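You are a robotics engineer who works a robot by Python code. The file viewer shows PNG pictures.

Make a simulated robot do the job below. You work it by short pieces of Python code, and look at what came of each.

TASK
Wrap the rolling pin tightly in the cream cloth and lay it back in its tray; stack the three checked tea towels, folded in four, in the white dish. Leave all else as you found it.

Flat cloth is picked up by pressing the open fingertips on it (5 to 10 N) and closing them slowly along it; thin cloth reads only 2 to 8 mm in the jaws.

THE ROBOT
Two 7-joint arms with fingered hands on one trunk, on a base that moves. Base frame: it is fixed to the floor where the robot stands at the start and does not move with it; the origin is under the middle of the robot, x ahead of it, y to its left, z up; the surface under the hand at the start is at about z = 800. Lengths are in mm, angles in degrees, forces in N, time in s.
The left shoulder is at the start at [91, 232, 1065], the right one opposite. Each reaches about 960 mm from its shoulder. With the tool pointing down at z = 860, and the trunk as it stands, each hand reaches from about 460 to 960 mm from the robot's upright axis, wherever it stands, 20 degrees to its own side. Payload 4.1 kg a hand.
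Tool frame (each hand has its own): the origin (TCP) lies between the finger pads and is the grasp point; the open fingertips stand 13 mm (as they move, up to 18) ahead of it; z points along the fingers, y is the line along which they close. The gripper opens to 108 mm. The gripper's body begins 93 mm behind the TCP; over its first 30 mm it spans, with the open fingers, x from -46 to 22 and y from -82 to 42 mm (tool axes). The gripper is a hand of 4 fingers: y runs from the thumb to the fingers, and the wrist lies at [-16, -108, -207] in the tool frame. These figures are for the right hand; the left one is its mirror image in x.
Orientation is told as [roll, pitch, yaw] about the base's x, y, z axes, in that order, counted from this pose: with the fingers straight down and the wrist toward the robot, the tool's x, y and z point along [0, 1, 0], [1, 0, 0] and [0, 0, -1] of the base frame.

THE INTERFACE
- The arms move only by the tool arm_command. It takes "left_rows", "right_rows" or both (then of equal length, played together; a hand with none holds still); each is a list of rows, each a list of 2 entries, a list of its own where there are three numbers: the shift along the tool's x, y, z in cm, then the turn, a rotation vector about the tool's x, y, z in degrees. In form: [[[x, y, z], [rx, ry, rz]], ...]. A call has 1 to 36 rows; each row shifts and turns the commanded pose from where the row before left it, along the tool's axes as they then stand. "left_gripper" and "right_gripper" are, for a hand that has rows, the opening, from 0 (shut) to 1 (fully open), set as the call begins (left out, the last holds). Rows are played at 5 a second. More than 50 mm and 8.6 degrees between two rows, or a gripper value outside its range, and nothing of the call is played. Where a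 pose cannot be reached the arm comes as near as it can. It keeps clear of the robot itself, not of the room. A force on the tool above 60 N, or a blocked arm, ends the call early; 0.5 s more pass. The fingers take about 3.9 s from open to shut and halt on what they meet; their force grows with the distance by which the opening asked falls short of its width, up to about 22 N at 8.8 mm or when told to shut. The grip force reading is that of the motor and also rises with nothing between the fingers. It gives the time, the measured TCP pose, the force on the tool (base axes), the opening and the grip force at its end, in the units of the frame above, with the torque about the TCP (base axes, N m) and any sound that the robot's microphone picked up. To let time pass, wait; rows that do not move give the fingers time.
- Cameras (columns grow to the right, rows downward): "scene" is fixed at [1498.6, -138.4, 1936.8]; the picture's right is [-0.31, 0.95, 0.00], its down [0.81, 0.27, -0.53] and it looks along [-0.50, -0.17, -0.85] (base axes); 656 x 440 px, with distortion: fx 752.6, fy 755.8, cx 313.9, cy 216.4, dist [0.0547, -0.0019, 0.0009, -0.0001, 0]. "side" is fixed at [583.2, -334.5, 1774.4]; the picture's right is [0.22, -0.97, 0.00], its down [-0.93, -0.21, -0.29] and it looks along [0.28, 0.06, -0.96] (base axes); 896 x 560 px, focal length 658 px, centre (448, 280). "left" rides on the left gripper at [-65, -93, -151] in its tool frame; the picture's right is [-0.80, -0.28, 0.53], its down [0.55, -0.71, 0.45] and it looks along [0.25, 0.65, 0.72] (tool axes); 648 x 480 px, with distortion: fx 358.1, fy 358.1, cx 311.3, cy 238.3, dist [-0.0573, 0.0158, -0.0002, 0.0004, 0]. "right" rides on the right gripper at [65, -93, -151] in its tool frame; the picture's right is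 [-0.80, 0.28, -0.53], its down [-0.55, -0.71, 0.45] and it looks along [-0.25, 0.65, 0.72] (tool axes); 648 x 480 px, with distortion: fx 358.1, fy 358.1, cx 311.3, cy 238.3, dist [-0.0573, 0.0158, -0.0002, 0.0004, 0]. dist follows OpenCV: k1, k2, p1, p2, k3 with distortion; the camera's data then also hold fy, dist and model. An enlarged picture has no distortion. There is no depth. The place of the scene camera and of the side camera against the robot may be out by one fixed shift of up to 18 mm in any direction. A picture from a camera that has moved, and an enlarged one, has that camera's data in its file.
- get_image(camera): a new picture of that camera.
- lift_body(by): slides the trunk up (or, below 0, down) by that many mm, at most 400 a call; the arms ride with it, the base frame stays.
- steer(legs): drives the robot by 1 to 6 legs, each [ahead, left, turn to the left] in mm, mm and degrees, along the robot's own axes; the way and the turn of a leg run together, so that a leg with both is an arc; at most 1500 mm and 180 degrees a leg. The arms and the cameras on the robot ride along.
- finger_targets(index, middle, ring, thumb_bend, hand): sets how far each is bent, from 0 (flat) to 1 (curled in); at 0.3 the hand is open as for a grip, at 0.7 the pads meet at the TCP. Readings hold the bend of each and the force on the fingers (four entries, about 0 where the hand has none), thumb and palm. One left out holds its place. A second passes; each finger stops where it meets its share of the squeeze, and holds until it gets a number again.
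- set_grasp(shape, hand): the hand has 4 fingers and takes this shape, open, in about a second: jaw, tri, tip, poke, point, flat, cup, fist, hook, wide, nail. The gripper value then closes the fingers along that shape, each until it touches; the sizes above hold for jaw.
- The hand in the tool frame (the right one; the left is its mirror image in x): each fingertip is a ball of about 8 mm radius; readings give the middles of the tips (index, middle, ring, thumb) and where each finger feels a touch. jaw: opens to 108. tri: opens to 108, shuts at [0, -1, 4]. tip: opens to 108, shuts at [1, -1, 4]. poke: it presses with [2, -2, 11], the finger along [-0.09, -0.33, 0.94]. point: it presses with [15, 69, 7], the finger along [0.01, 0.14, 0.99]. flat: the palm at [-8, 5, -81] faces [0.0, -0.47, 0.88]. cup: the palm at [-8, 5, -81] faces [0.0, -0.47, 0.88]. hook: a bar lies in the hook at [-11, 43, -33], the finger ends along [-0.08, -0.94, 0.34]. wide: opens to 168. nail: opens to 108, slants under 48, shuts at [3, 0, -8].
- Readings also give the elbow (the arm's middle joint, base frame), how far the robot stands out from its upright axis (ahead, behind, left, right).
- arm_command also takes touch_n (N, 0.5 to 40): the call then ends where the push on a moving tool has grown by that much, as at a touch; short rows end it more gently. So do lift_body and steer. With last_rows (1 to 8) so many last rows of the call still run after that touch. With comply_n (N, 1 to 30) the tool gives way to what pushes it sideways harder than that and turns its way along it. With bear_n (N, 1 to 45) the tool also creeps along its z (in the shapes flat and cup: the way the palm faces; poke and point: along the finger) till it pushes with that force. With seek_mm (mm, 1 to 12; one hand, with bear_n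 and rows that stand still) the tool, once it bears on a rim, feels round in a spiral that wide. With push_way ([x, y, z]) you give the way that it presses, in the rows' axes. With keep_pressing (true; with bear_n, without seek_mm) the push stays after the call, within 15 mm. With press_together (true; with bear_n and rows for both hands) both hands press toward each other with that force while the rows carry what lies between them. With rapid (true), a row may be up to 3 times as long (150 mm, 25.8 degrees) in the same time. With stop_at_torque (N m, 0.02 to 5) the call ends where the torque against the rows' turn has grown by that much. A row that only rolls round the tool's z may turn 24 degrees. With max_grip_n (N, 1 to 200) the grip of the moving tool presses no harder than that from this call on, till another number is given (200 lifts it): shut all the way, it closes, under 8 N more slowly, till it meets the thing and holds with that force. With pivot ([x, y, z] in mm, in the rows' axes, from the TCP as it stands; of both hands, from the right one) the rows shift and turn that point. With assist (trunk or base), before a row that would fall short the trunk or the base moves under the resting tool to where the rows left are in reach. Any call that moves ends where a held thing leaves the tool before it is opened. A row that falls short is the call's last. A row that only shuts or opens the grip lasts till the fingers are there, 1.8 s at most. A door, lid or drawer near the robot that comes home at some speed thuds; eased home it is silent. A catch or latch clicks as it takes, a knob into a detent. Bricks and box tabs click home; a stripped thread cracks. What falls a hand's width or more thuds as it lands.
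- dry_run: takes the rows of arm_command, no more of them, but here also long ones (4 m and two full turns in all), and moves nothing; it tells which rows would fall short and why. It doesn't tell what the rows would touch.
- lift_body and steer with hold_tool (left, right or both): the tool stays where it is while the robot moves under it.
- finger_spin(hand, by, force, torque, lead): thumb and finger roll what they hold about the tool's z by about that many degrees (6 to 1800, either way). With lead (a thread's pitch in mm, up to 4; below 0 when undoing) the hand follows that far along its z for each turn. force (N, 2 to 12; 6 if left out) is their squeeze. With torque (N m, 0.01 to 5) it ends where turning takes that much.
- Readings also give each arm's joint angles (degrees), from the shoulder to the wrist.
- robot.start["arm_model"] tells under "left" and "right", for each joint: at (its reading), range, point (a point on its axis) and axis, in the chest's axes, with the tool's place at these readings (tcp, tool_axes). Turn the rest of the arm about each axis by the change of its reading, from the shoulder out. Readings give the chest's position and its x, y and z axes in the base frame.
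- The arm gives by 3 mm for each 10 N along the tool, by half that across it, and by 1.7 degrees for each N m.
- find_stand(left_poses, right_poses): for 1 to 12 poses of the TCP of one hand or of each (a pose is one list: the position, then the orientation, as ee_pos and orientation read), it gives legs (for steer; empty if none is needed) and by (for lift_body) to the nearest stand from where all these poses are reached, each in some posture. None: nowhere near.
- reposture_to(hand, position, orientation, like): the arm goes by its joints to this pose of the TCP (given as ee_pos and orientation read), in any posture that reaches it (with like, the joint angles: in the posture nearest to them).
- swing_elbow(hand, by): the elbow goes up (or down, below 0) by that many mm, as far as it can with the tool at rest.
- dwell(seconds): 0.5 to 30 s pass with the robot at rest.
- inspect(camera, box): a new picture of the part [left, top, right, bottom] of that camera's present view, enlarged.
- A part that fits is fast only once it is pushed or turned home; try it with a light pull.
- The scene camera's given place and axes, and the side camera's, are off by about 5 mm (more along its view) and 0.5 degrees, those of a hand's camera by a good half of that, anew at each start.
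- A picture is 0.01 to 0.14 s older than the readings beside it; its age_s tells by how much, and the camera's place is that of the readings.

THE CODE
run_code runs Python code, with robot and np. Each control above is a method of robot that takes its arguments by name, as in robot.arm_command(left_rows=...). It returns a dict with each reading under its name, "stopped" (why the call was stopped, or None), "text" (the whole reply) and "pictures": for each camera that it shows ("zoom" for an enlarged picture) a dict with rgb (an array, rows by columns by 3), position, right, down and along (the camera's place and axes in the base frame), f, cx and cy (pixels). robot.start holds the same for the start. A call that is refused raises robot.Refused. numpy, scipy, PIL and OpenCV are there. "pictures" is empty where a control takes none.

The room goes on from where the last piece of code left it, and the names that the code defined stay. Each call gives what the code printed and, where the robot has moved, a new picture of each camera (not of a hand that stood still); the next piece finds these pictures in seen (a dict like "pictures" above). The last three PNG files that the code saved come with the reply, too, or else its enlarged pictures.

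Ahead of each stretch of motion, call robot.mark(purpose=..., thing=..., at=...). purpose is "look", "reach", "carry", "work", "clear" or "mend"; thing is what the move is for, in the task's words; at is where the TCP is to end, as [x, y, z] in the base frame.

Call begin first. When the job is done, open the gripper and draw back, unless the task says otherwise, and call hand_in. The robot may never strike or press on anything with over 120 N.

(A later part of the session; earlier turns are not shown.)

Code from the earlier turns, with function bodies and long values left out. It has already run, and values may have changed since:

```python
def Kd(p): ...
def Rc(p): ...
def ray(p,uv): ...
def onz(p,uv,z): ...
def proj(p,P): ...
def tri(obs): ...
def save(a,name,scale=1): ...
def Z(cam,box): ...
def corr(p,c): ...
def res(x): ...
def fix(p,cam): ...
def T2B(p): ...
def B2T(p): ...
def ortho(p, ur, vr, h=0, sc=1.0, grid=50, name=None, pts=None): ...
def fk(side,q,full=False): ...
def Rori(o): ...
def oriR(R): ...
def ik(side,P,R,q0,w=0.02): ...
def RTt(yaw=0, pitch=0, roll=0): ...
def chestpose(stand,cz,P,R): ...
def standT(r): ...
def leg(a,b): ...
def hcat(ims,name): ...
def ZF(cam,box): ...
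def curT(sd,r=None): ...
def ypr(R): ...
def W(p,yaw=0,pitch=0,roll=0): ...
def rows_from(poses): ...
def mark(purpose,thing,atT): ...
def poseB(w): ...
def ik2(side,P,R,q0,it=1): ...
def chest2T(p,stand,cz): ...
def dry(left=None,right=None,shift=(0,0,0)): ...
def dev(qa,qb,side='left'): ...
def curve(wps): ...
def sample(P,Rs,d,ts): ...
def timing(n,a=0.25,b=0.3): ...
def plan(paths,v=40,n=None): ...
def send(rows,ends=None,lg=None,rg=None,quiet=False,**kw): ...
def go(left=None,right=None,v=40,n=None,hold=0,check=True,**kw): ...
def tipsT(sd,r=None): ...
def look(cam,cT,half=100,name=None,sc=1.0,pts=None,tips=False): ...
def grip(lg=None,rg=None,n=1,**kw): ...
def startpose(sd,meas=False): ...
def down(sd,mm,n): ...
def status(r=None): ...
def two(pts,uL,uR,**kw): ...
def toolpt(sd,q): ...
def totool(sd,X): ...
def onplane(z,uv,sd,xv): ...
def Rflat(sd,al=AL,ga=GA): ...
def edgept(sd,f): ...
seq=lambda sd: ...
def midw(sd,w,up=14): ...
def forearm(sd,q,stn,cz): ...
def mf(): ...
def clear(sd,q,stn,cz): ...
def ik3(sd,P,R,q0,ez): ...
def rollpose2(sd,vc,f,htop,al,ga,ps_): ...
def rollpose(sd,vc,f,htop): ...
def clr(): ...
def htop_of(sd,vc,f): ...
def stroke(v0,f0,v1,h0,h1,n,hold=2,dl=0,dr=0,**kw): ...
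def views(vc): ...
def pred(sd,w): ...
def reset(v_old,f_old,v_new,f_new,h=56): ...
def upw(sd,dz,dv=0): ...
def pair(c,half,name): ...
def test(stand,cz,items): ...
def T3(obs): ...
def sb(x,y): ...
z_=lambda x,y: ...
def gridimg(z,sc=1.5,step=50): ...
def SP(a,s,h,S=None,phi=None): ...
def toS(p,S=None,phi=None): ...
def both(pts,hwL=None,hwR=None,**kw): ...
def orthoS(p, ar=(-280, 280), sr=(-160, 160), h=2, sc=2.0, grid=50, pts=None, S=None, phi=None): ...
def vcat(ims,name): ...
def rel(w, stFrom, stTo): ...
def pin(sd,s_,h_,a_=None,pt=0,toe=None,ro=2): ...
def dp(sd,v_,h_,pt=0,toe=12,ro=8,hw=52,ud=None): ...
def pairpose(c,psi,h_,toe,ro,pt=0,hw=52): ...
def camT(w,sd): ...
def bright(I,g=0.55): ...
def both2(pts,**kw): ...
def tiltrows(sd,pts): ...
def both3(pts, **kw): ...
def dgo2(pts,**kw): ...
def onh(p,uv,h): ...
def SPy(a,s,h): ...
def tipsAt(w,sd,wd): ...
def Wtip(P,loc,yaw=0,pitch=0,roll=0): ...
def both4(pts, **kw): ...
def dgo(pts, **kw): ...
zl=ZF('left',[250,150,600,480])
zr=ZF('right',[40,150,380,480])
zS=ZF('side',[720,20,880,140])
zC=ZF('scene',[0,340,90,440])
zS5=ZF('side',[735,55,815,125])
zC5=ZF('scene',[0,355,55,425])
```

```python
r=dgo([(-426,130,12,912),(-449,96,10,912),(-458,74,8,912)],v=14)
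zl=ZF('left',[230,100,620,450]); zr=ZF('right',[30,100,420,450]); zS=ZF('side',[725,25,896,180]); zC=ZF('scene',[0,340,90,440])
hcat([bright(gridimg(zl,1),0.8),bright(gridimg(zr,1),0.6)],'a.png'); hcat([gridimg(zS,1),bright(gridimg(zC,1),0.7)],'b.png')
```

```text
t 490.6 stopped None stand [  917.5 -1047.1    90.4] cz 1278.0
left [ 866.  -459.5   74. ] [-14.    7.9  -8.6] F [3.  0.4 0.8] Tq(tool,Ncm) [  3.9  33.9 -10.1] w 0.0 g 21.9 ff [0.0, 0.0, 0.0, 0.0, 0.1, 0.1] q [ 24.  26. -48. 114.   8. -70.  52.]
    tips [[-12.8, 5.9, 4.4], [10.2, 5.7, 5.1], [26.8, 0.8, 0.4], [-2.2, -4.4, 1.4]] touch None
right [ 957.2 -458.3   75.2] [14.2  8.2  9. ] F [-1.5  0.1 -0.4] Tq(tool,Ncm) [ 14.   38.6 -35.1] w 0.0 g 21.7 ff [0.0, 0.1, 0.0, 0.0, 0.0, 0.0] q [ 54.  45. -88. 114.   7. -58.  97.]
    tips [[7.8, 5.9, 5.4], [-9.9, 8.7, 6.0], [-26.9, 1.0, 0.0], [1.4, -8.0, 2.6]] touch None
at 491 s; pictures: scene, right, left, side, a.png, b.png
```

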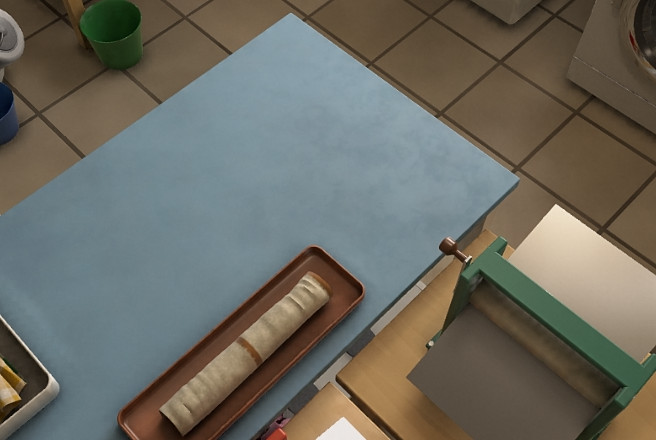

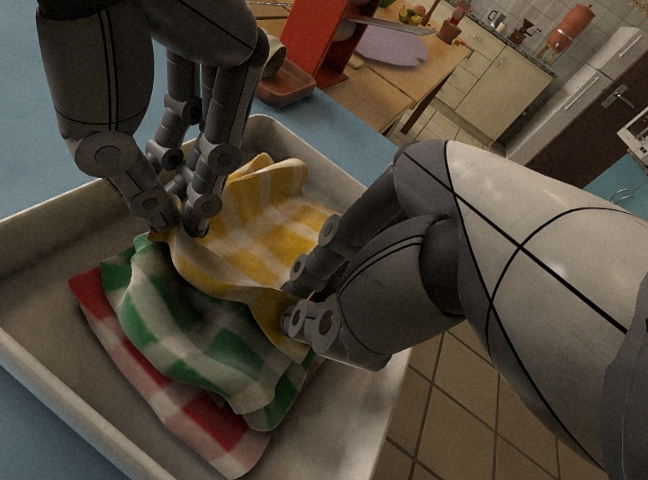

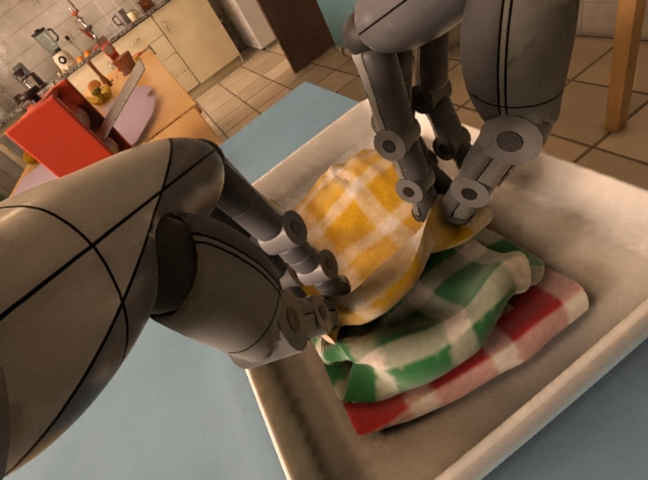

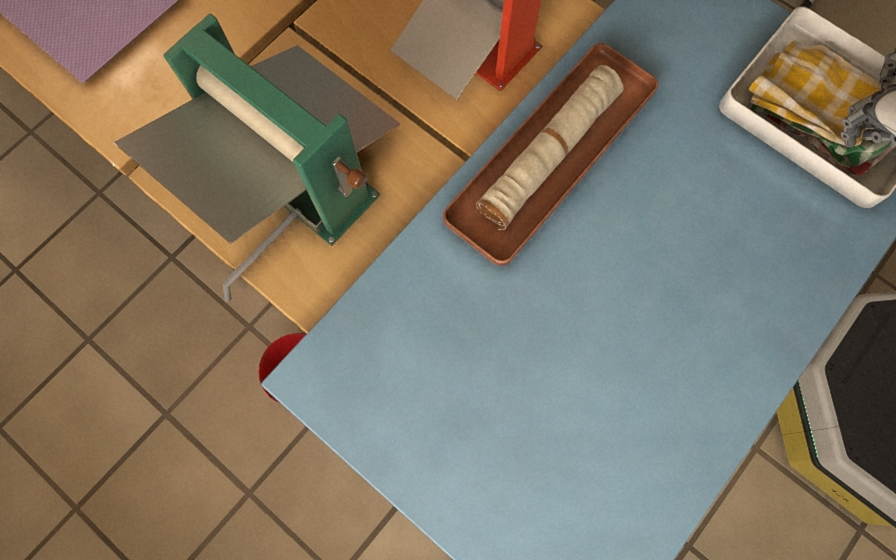

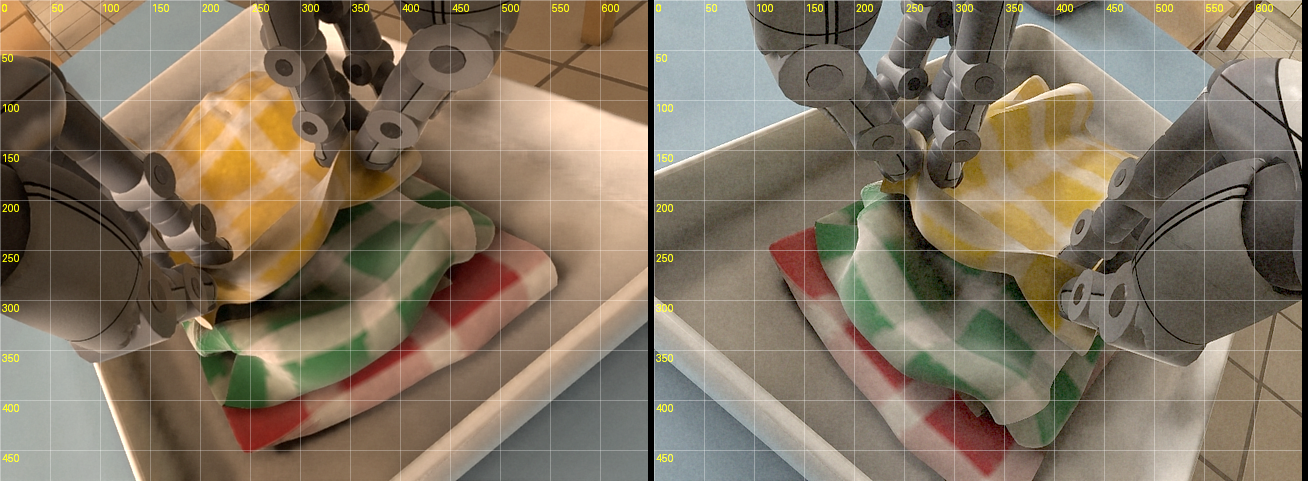

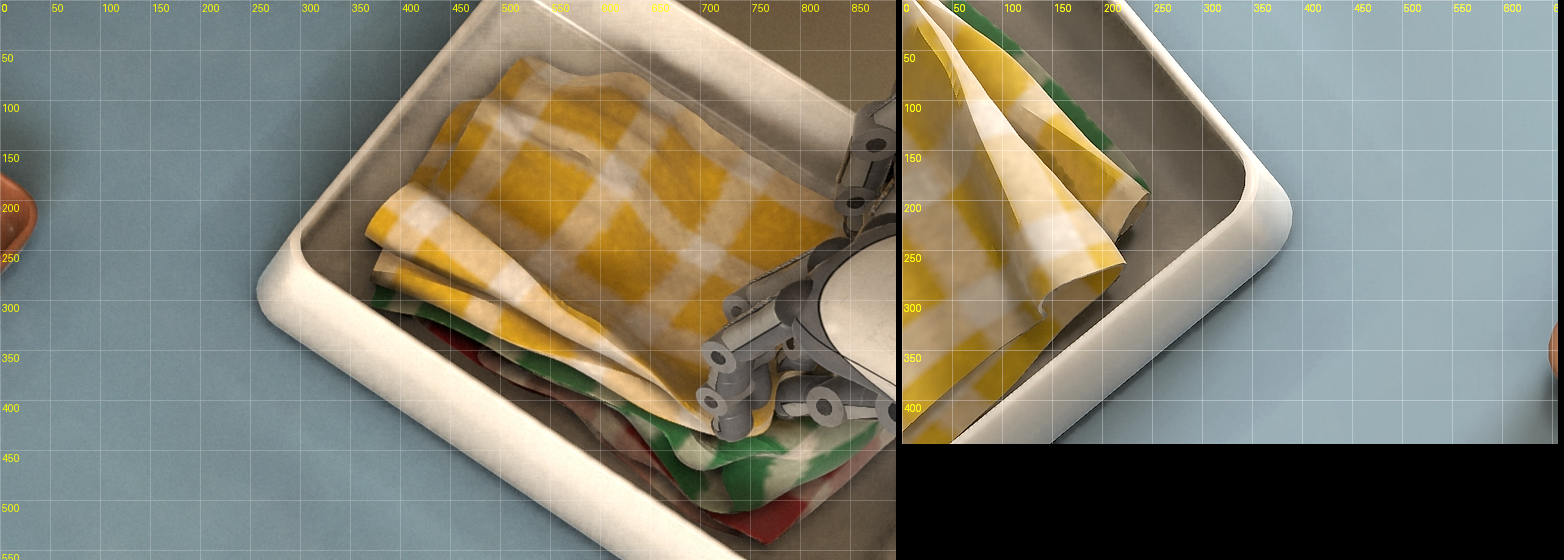

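```python
r=dgo([(-462,62,5,912)],n=3,quiet=True)
mark('clear','yellow tea towel',(912,-470,105))
r=dgo([(-465,61,4,912),(-470,66,2,912)],n=5,lg=0.3,rg=0.3,quiet=True)
r=dgo([(-471,80,2,912),(-468,102,2,912)],n=3)
zl=ZF('left',[230,100,620,480]); zr=ZF('right',[30,100,420,480]); zS=ZF('side',[725,25,896,180]); zC=ZF('scene',[0,345,60,425])
hcat([bright(gridimg(zl,1),0.8),bright(gridimg(zr,1),0.6)],'a.png'); hcat([gridimg(zS,1),bright(gridimg(zC,1),0.7)],'b.png')
```

```text
t 494.7 stopped None stand [  917.5 -1047.1    90.4] cz 1278.8
left [ 866.1 -467.4  101.6] [-14.2   2.1  -8.8] F [ 1.5 -1.5 -1.2] Tq(tool,Ncm) [-18.9  31.2 -10.1] w 32.2 g 0.1 ff [0.1, 0.0, 0.1, 0.0, 0.0, 0.0] q [ 28.  27. -46. 117.  16. -79.  52.]
    tips [[-9.1, 23.3, 4.2], [10.1, 24.7, 4.1], [28.0, 25.1, 0.6], [2.1, -25.4, 2.9]] touch None
right [ 958.2 -467.9  101.9] [14.1  1.9  9.3] F [ 1.3  0.7 -0.4] Tq(tool,Ncm) [ 8.1 28.8  3.3] w 34.2 g 0.0 ff [0.1, 0.0, 0.1, 0.0, 0.1, 0.0] q [ 60.  46. -88. 119.  20. -60.  94.]
    tips [[8.3, 24.0, 4.0], [-9.6, 24.4, 4.3], [-27.8, 24.1, 0.2], [-1.8, -24.8, 2.8]] touch None
at 495 s; pictures: scene, right, left, side, a.png, b.png
```

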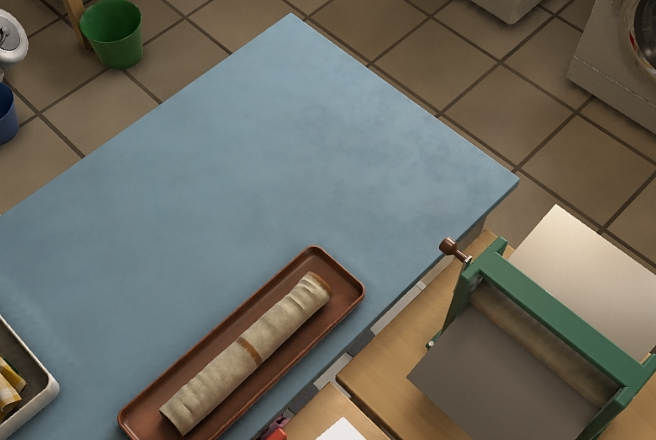

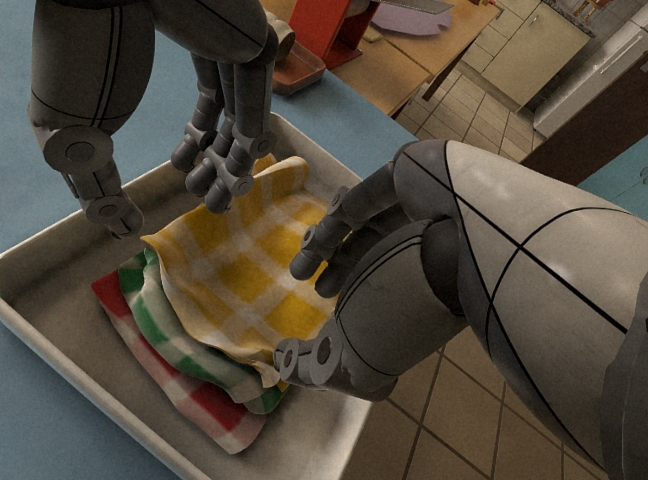

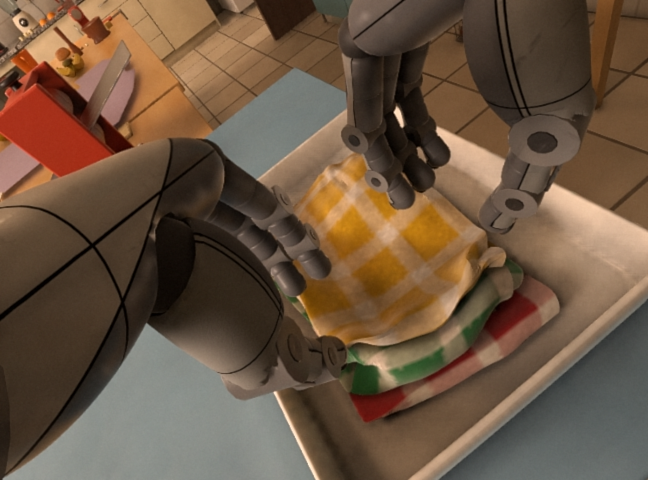

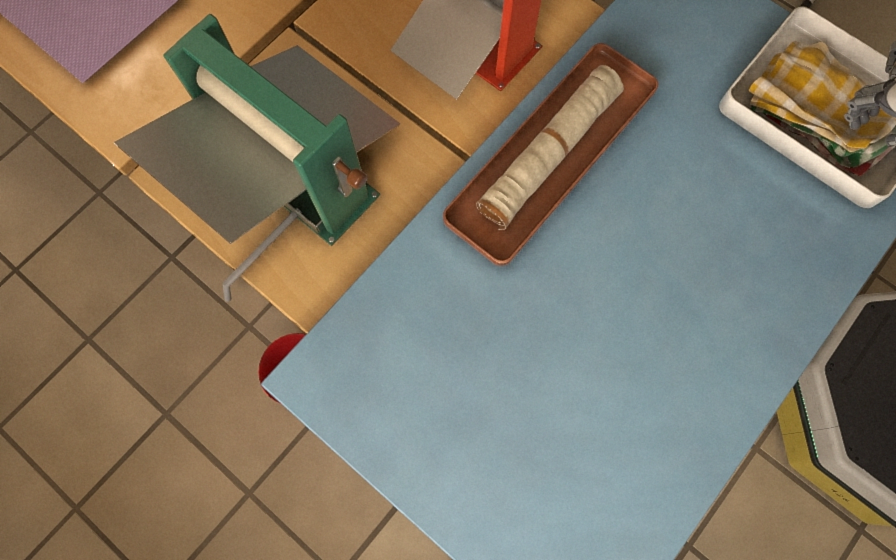

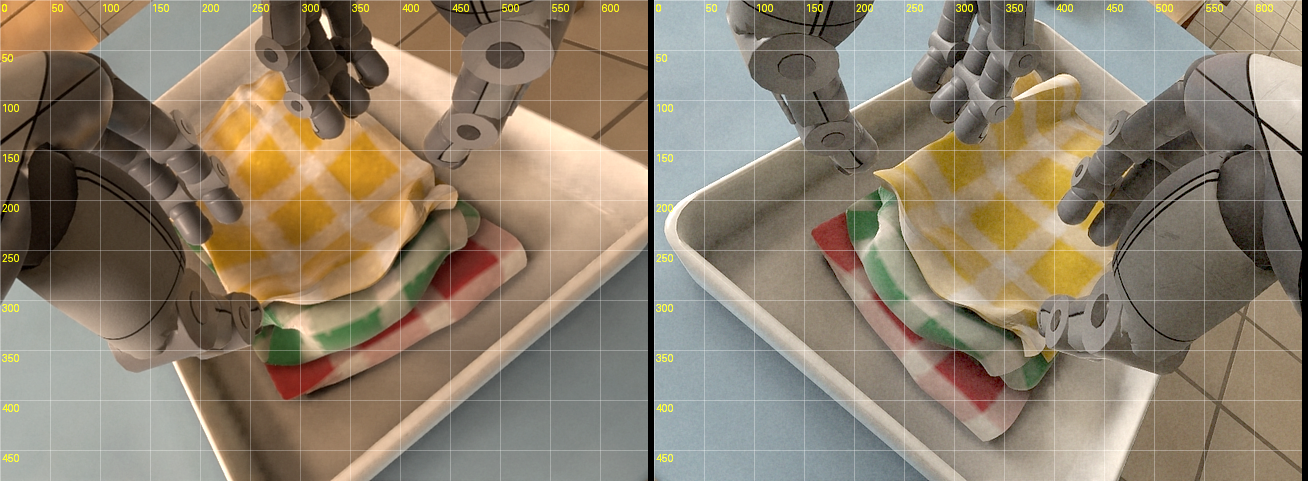

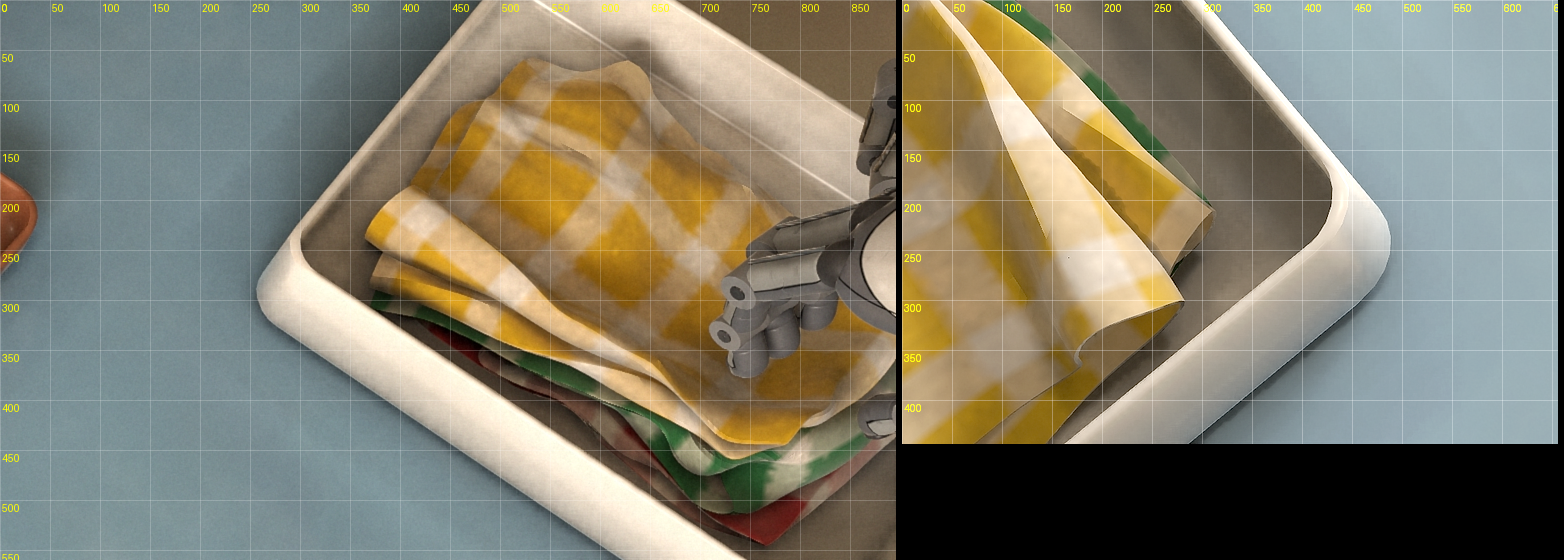

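```python
zC5=ZF('scene',[0,362,45,422]); zS5=ZF('side',[740,60,820,130])
hcat([bright(gridimg(zC5,1.6),0.6)],'a.png'); hcat([bright(gridimg(zS5,1.3),0.9)],'b.png')
```

```text
at 495 s; pictures: a.png, b.png
```

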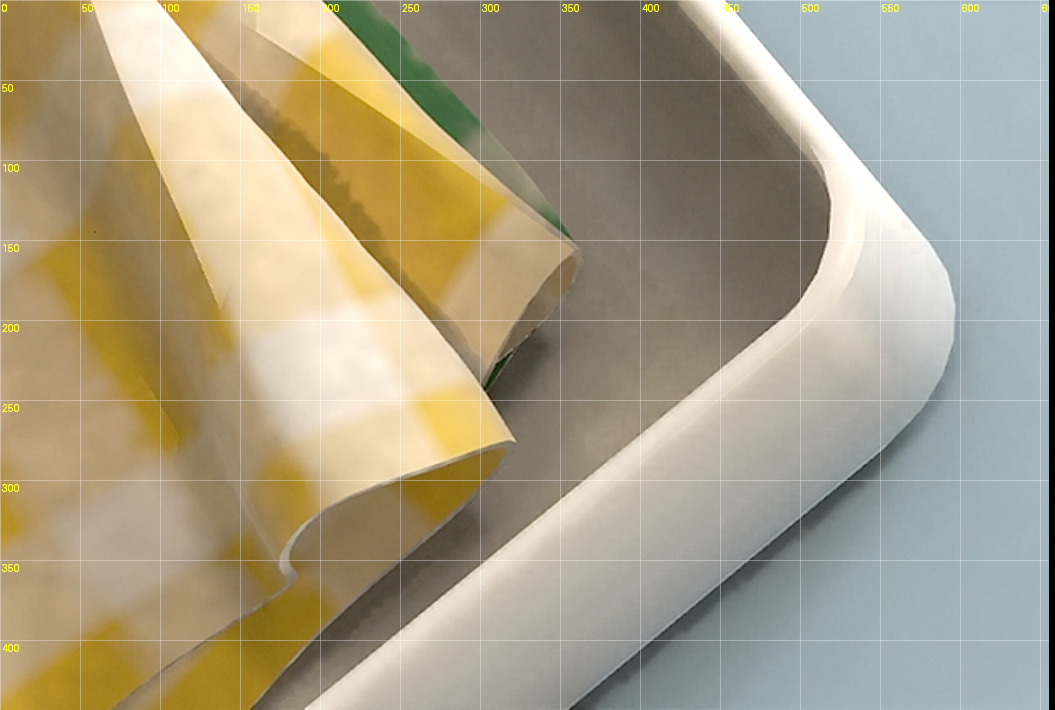

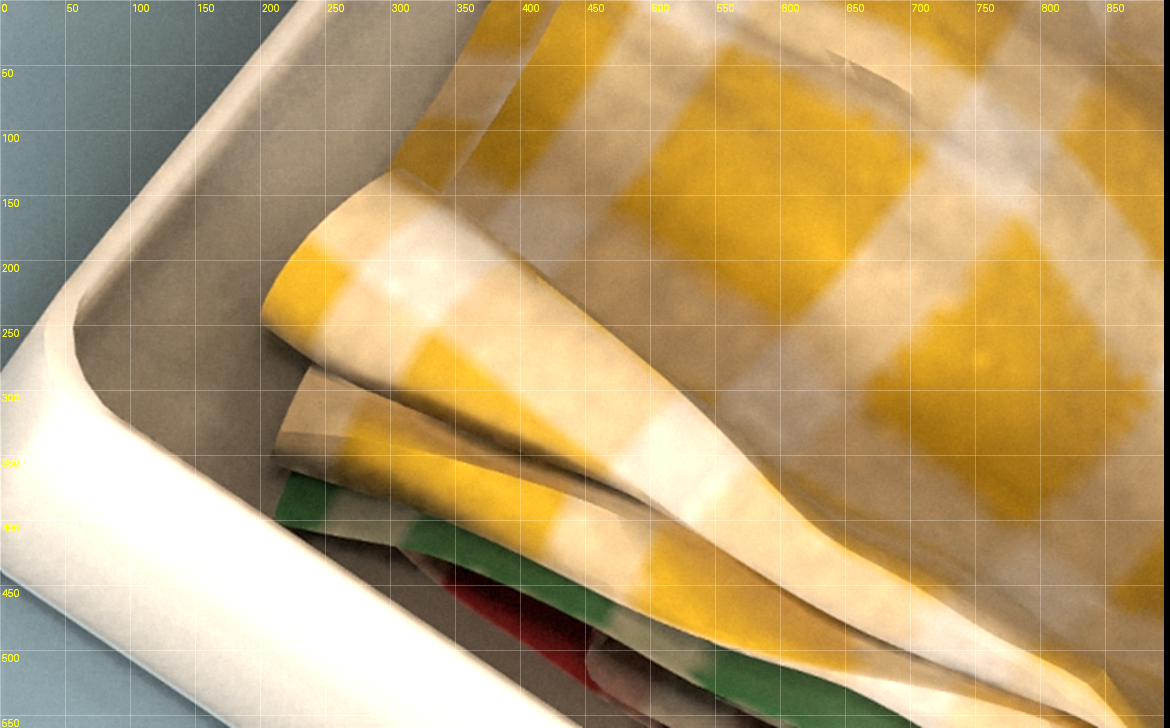

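```python
for nm,o in[('loop tip',[(zS5,(202,240)),(zC5,(321,274))]),('arch top end',[(zS5,(238,183)),(zC5,(266,291))]),('arch right',[(zS5,(296,133)),(zC5,(195,317))]),('cross on arch 1',[(zS5,(330,200)),(zC5,(205,232))]),('cross on arch 2',[(zS5,(520,360)),(zC5,(95,25))]),('valley cross',[(zS5,(415,170)),(zC5,(85,335))]),('lower tip',[(zS5,(212,335)),(zC5,(360,155))])]:
    X,e=T3(o); print(nm,X,e)
pS=ZF('side',[740,30,896,190]); pRr=ZF('right',[120,130,400,400]); pLl=ZF('left',[270,130,560,400])
for h_,nm in((25,'a.png'),(38,'b.png')):
    hcat([bright(ortho(p,(820,1020),(-520,-260),h=h_,sc=2,grid=20),0.75) for p in(pS,pRr,pLl)],nm)
```

```text
loop tip [ 860.7 -282.7   21.5] [0.1, 0.1]
arch top end [ 869.5 -281.8   31. ] [0.9, 0.9]
arch right [ 882.2 -284.6   36.6] [0.7, 0.7]
cross on arch 1 [ 871.4 -297.8   38.1] [0.1, 0.1]
cross on arch 2 [ 862.3 -347.5   41.8] [1.4, 1.4]
valley cross [ 901.9 -306.6   21.7] [1.0, 1.0]
lower tip [ 840.9 -296.4   24.4] [0.3, 0.3]
at 495 s; pictures: a.png, b.png
```

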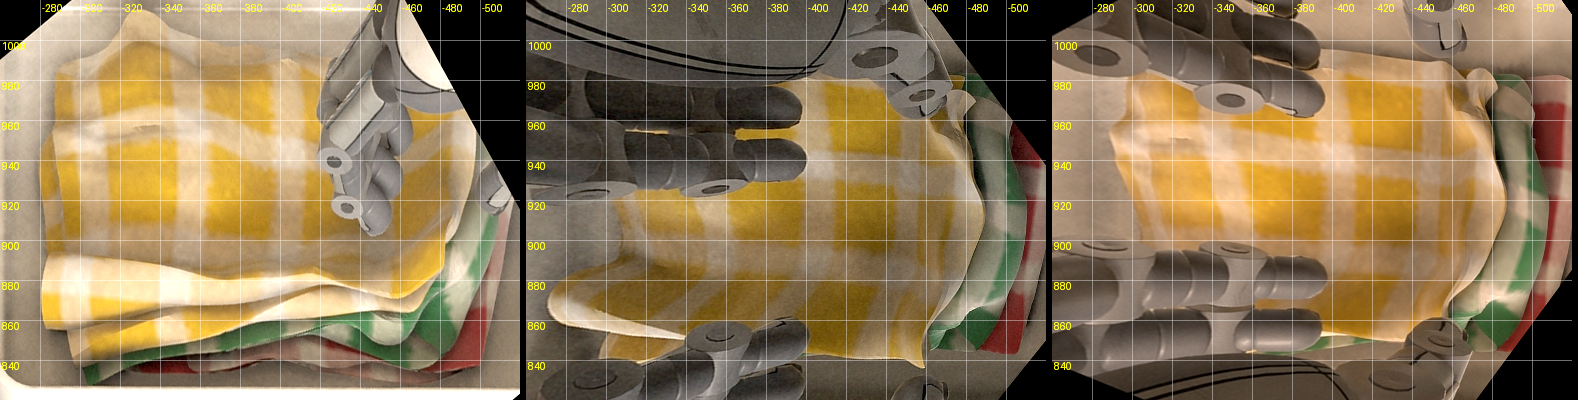

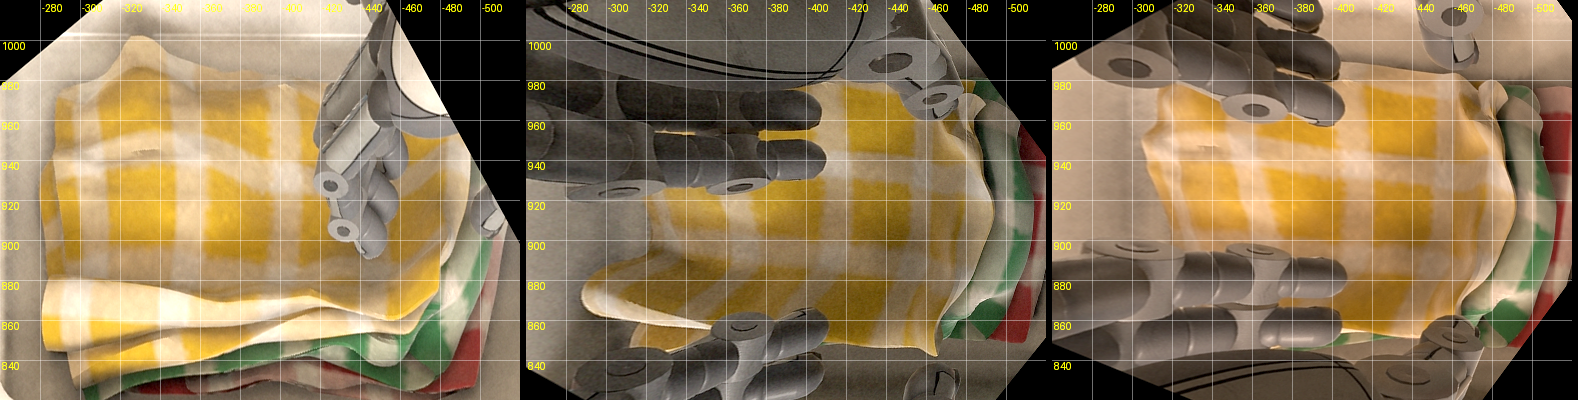

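```python
mark('mend','yellow tea towel',(878,-335,42))
L=[W((893,-420,108),-6,1,-8),W((925,-352,88),3,0,-8),W((932,-343,66),5,0,-8)]
Rr=[W((1030,-460,140),20,1,6),W((1095,-435,155),28,0,3),W((1112,-420,160),32,0,0)]
r=go(left=L,right=Rr,v=28)
zr=ZF('right',[0,0,340,340]); zl=ZF('left',[230,100,648,480])
hcat([bright(gridimg(zr,1.5),0.6),bright(gridimg(zl,1.2),0.8)],'a.png')
```

```text
t 497.8 stopped None stand [  917.5 -1047.1    90.4] cz 1278.3
left [ 932.9 -343.2   65.9] [ 5.  -0.1 -8.2] F [0.7 0.  1. ] Tq(tool,Ncm) [  3.5  37.5 -34.9] w 32.2 g 0.1 ff [0.0, 0.0, 0.0, 0.1, 0.1, 0.0] q [ 43.  13. -51.  83.  11. -76.  69.]
    tips [[-9.1, 23.3, 4.2], [10.1, 24.7, 4.1], [28.0, 25.1, 0.6], [2.1, -25.4, 2.9]] touch None
right [1111.5 -420.   160. ] [32.1 -0.   0.1] F [1.6 0.  0.8] Tq(tool,Ncm) [16.2  9.6  1. ] w 34.2 g 0.1 ff [0.0, 0.1, 0.0, 0.1, 0.0, 0.0] q [ 73.  67. -96. 118.  41. -37.  61.]
    tips [[8.3, 24.0, 4.0], [-9.6, 24.4, 4.3], [-27.8, 24.1, 0.2], [-1.8, -24.8, 2.8]] touch None
at 498 s; pictures: scene, right, left, side, a.png
```

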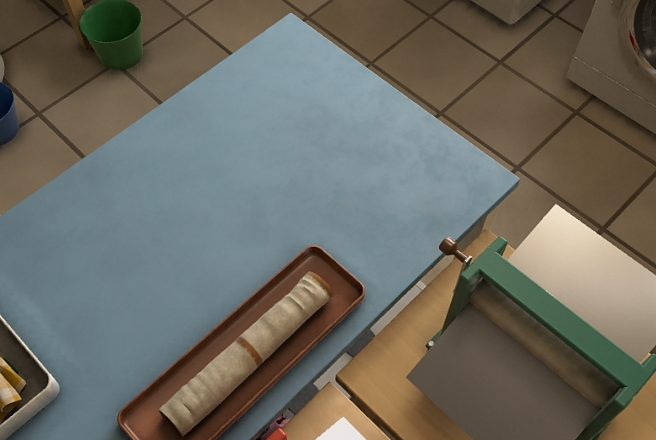

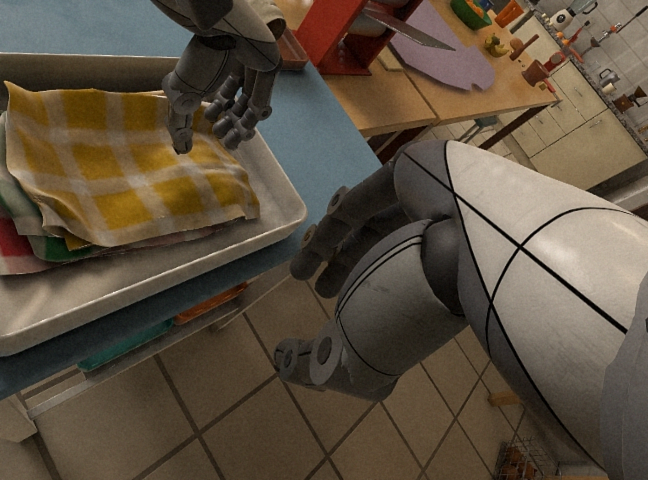

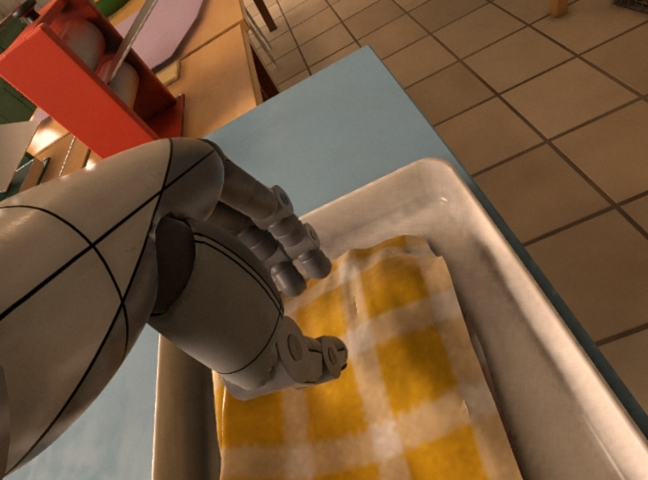

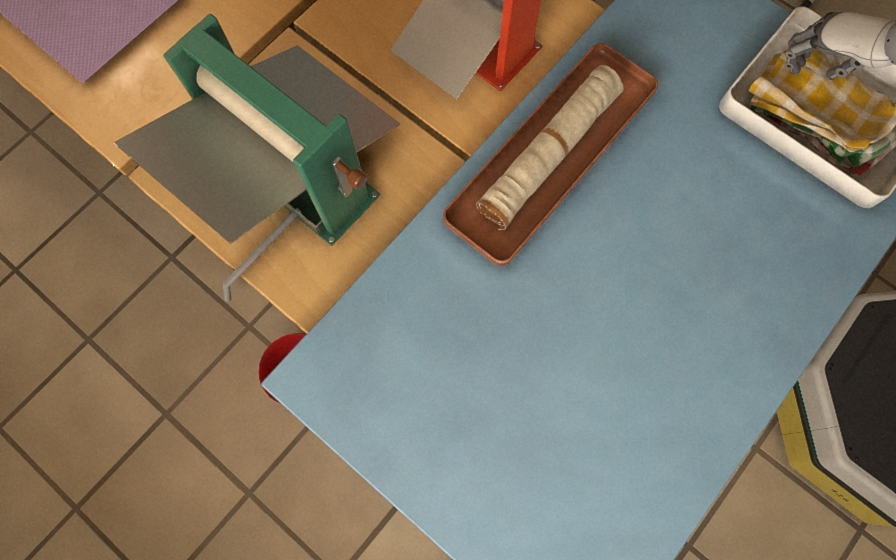

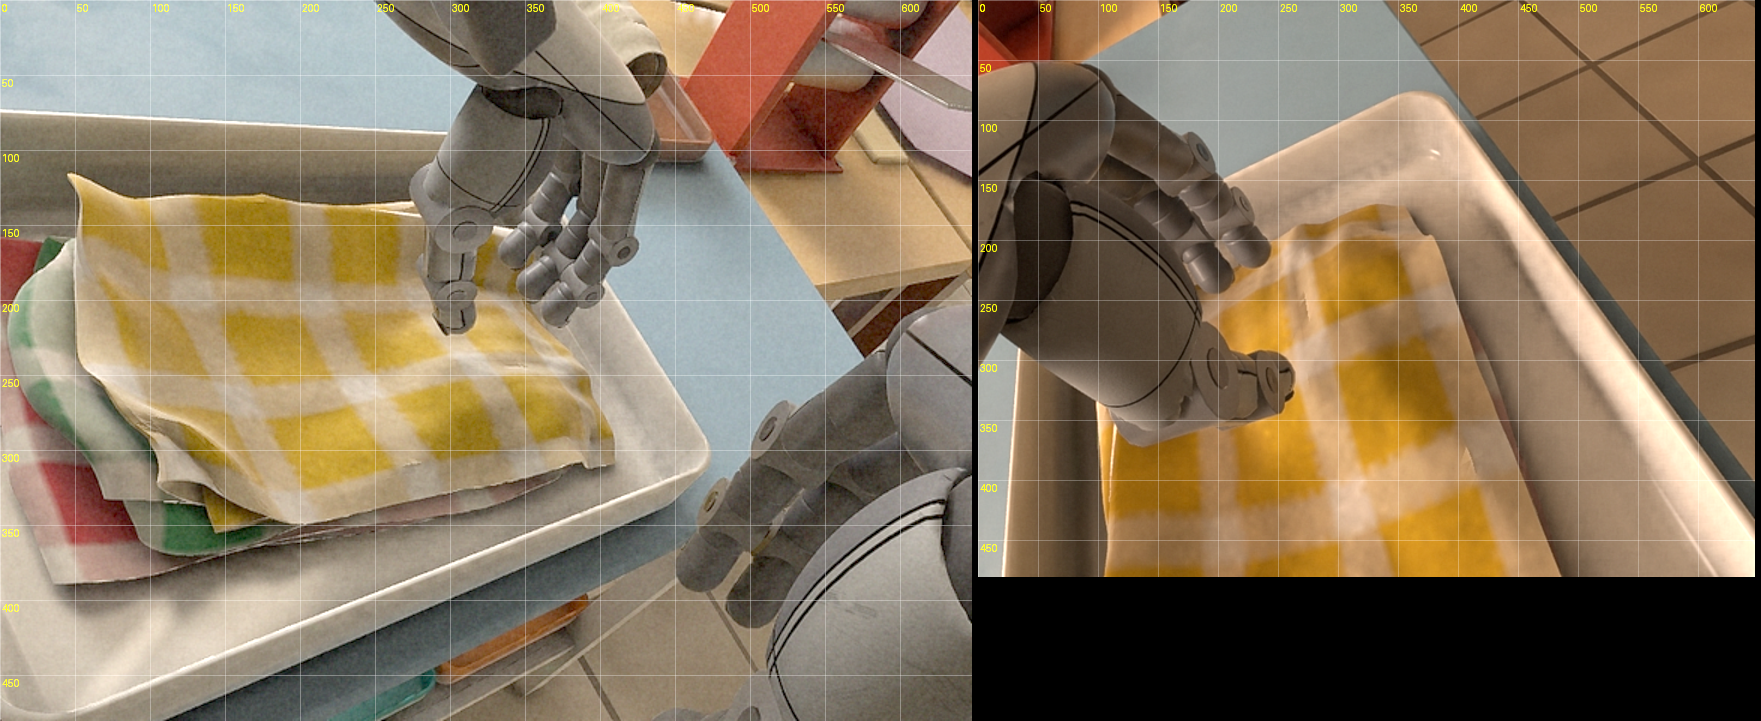

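```python
r=go(left=[W((924,-342,51),5,-4,-8),W((908,-341,44),5,-6,-8),W((888,-339,42.5),5,-6,-8),W((871,-337,43),5,-6,-8)],v=12)
zC5=ZF('scene',[0,345,70,430]); zS5=ZF('side',[735,40,860,160]); zr=ZF('right',[0,30,300,300])
hcat([bright(gridimg(zS5,1),0.9),bright(gridimg(zC5,1),0.6)],'a.png'); hcat([bright(gridimg(zr,1.4),0.6)],'b.png')
```

```text
t 499.9 stopped None stand [  917.5 -1047.1    90.4] cz 1278.3
left [ 870.9 -337.8   43.2] [ 4.9 -5.9 -8. ] F [ 0.6 -0.6 -0.4] Tq(tool,Ncm) [-27.9   3.8  -2.6] w 32.2 g 0.1 ff [0.0, 0.0, 0.0, 0.0, 0.0, 0.0] q [ 42.  17. -47.  83.  19. -75.  63.]
    tips [[-9.1, 23.3, 4.2], [10.1, 24.7, 4.1], [28.0, 25.1, 0.6], [2.1, -25.4, 2.9]] touch None
right [1111.6 -420.   160. ] [32.1 -0.   0.1] F [1.5 0.2 0.8] Tq(tool,Ncm) [15.2  9.5  0. ] w 34.2 g 0.1 ff [0.0, 0.0, 0.1, 0.1, 0.1, 0.0] q [ 72.  67. -96. 118.  41. -37.  61.]
    tips [[8.3, 24.0, 4.0], [-9.6, 24.4, 4.3], [-27.8, 24.1, 0.2], [-1.8, -24.8, 2.8]] touch None
at 500 s; pictures: scene, left, side, a.png, b.png
```

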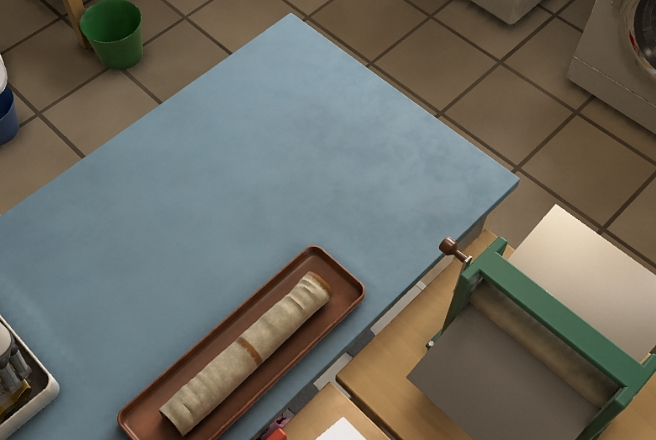

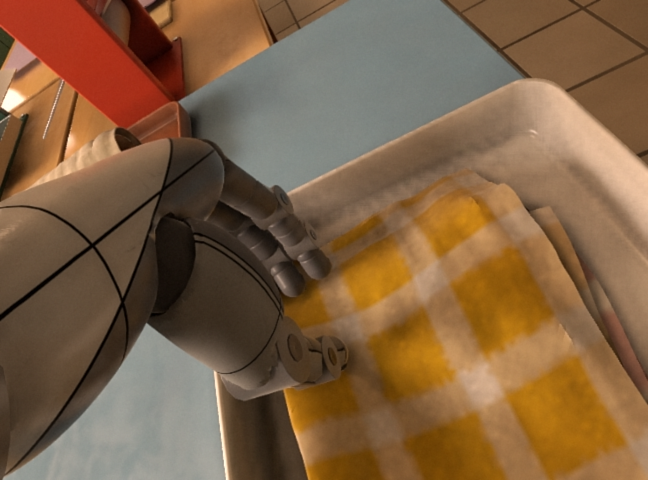

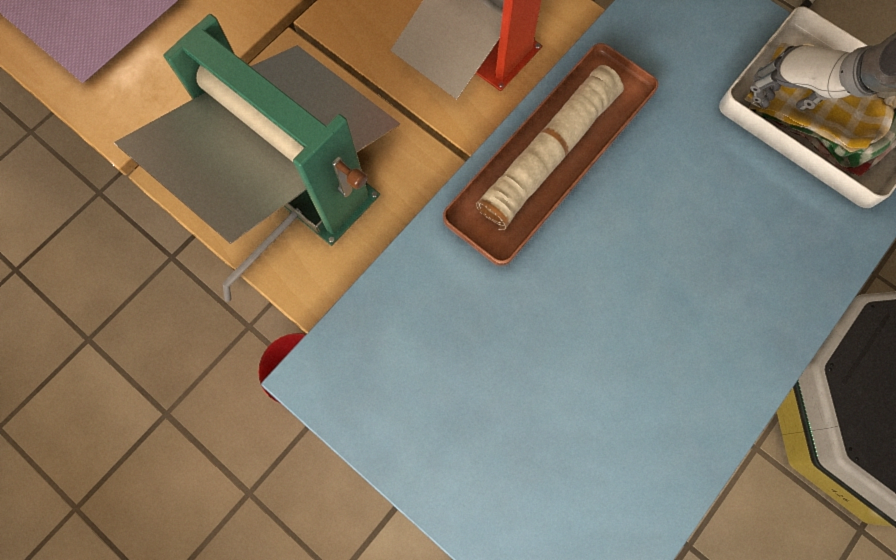

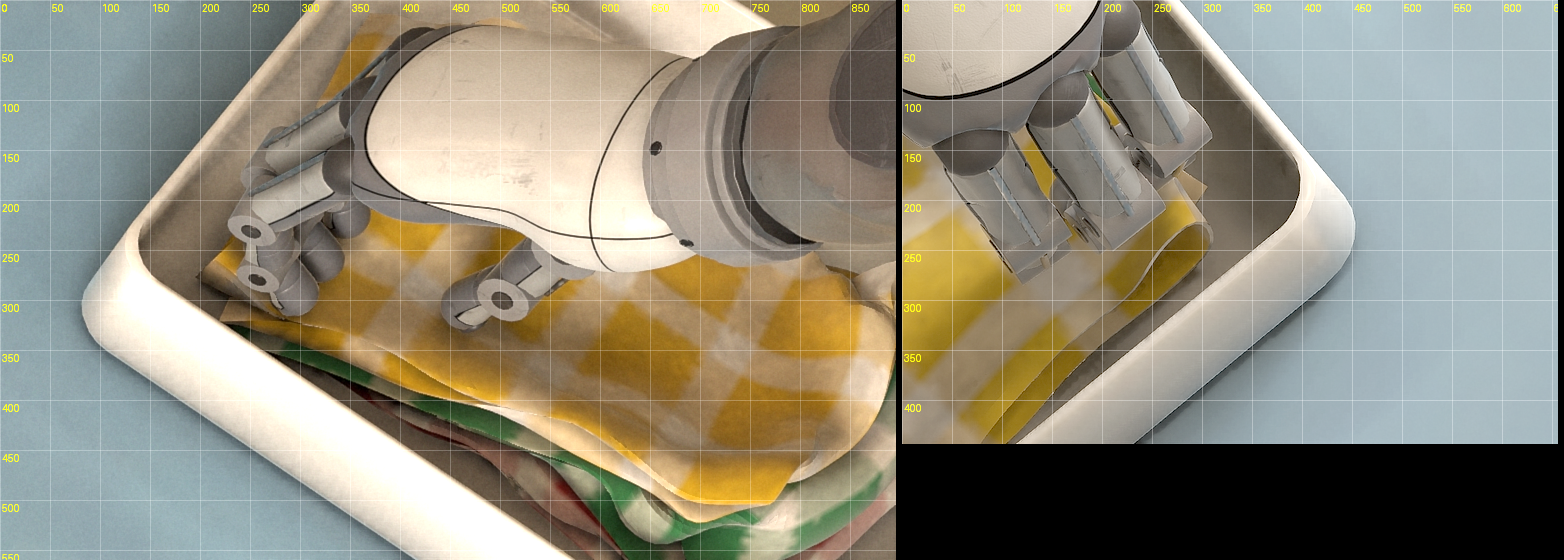

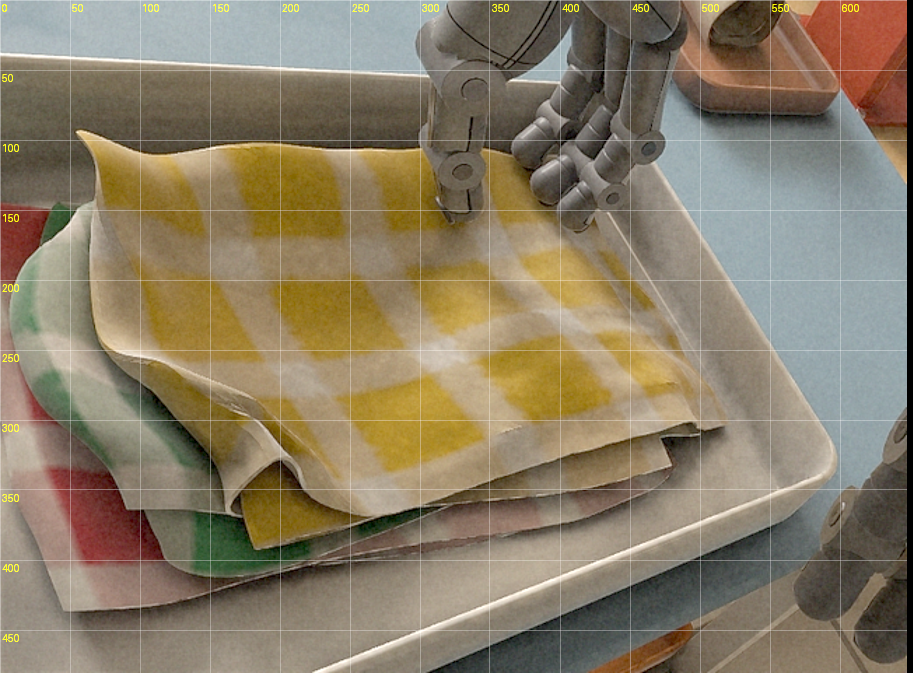

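```python
mark('clear','yellow tea towel',(790,-480,200))
r=go(left=[W((871,-338,80),4,-4,-7)],n=2,quiet=True)
r=go(left=[W((845,-380,150),-8,0,-3),W((790,-480,205),-22,0,0)],right=[W((1105,-455,190),28,0,0),W((1090,-500,210),24,0,0)],n=13,lg=1.0,rg=1.0)
zS=ZF('side',[715,0,896,215]); zC=ZF('scene',[0,310,100,440]); zr=ZF('right',[0,0,360,330]); zl=ZF('left',[300,60,648,420])
hcat([bright(gridimg(zS,1),0.9),bright(gridimg(zC,1),0.65)],'a.png'); hcat([bright(gridimg(zl,1.3),0.8),bright(gridimg(zr,1.3),0.6)],'b.png')
```

```text
t 504.3 stopped None stand [  917.5 -1047.1    90.4] cz 1277.4
left [ 789.5 -479.9  204.3] [-21.7  -0.    0. ] F [ 1.2  0.3 -0.3] Tq(tool,Ncm) [ 18.2  20.2 -13. ] w 108.0 g 0.2 ff [0.0, 0.0, 0.1, 0.0, 0.0, 0.0] q [ 37.  40. -41. 131.  34. -91.  47.]
    tips [[-9.2, 58.4, 4.0], [9.3, 60.2, 4.7], [27.2, 61.8, -0.3], [7.1, -61.2, 2.4]] touch None
right [1090.1 -500.1  209.8] [24.2  0.1  0.1] F [-0.   0.2 -0.1] Tq(tool,Ncm) [ 4.8 17.8 -8. ] w 105.8 g 0.2 ff [0.0, 0.0, 0.1, 0.0, 0.0, 0.0] q [ 73.  72. -92. 137.  34. -54.  78.]
    tips [[9.1, 61.7, 4.4], [-10.5, 62.2, 3.1], [-27.4, 61.8, 0.4], [-7.0, -61.2, 1.9]] touch None
at 504 s; pictures: scene, right, left, side, a.png, b.png
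```

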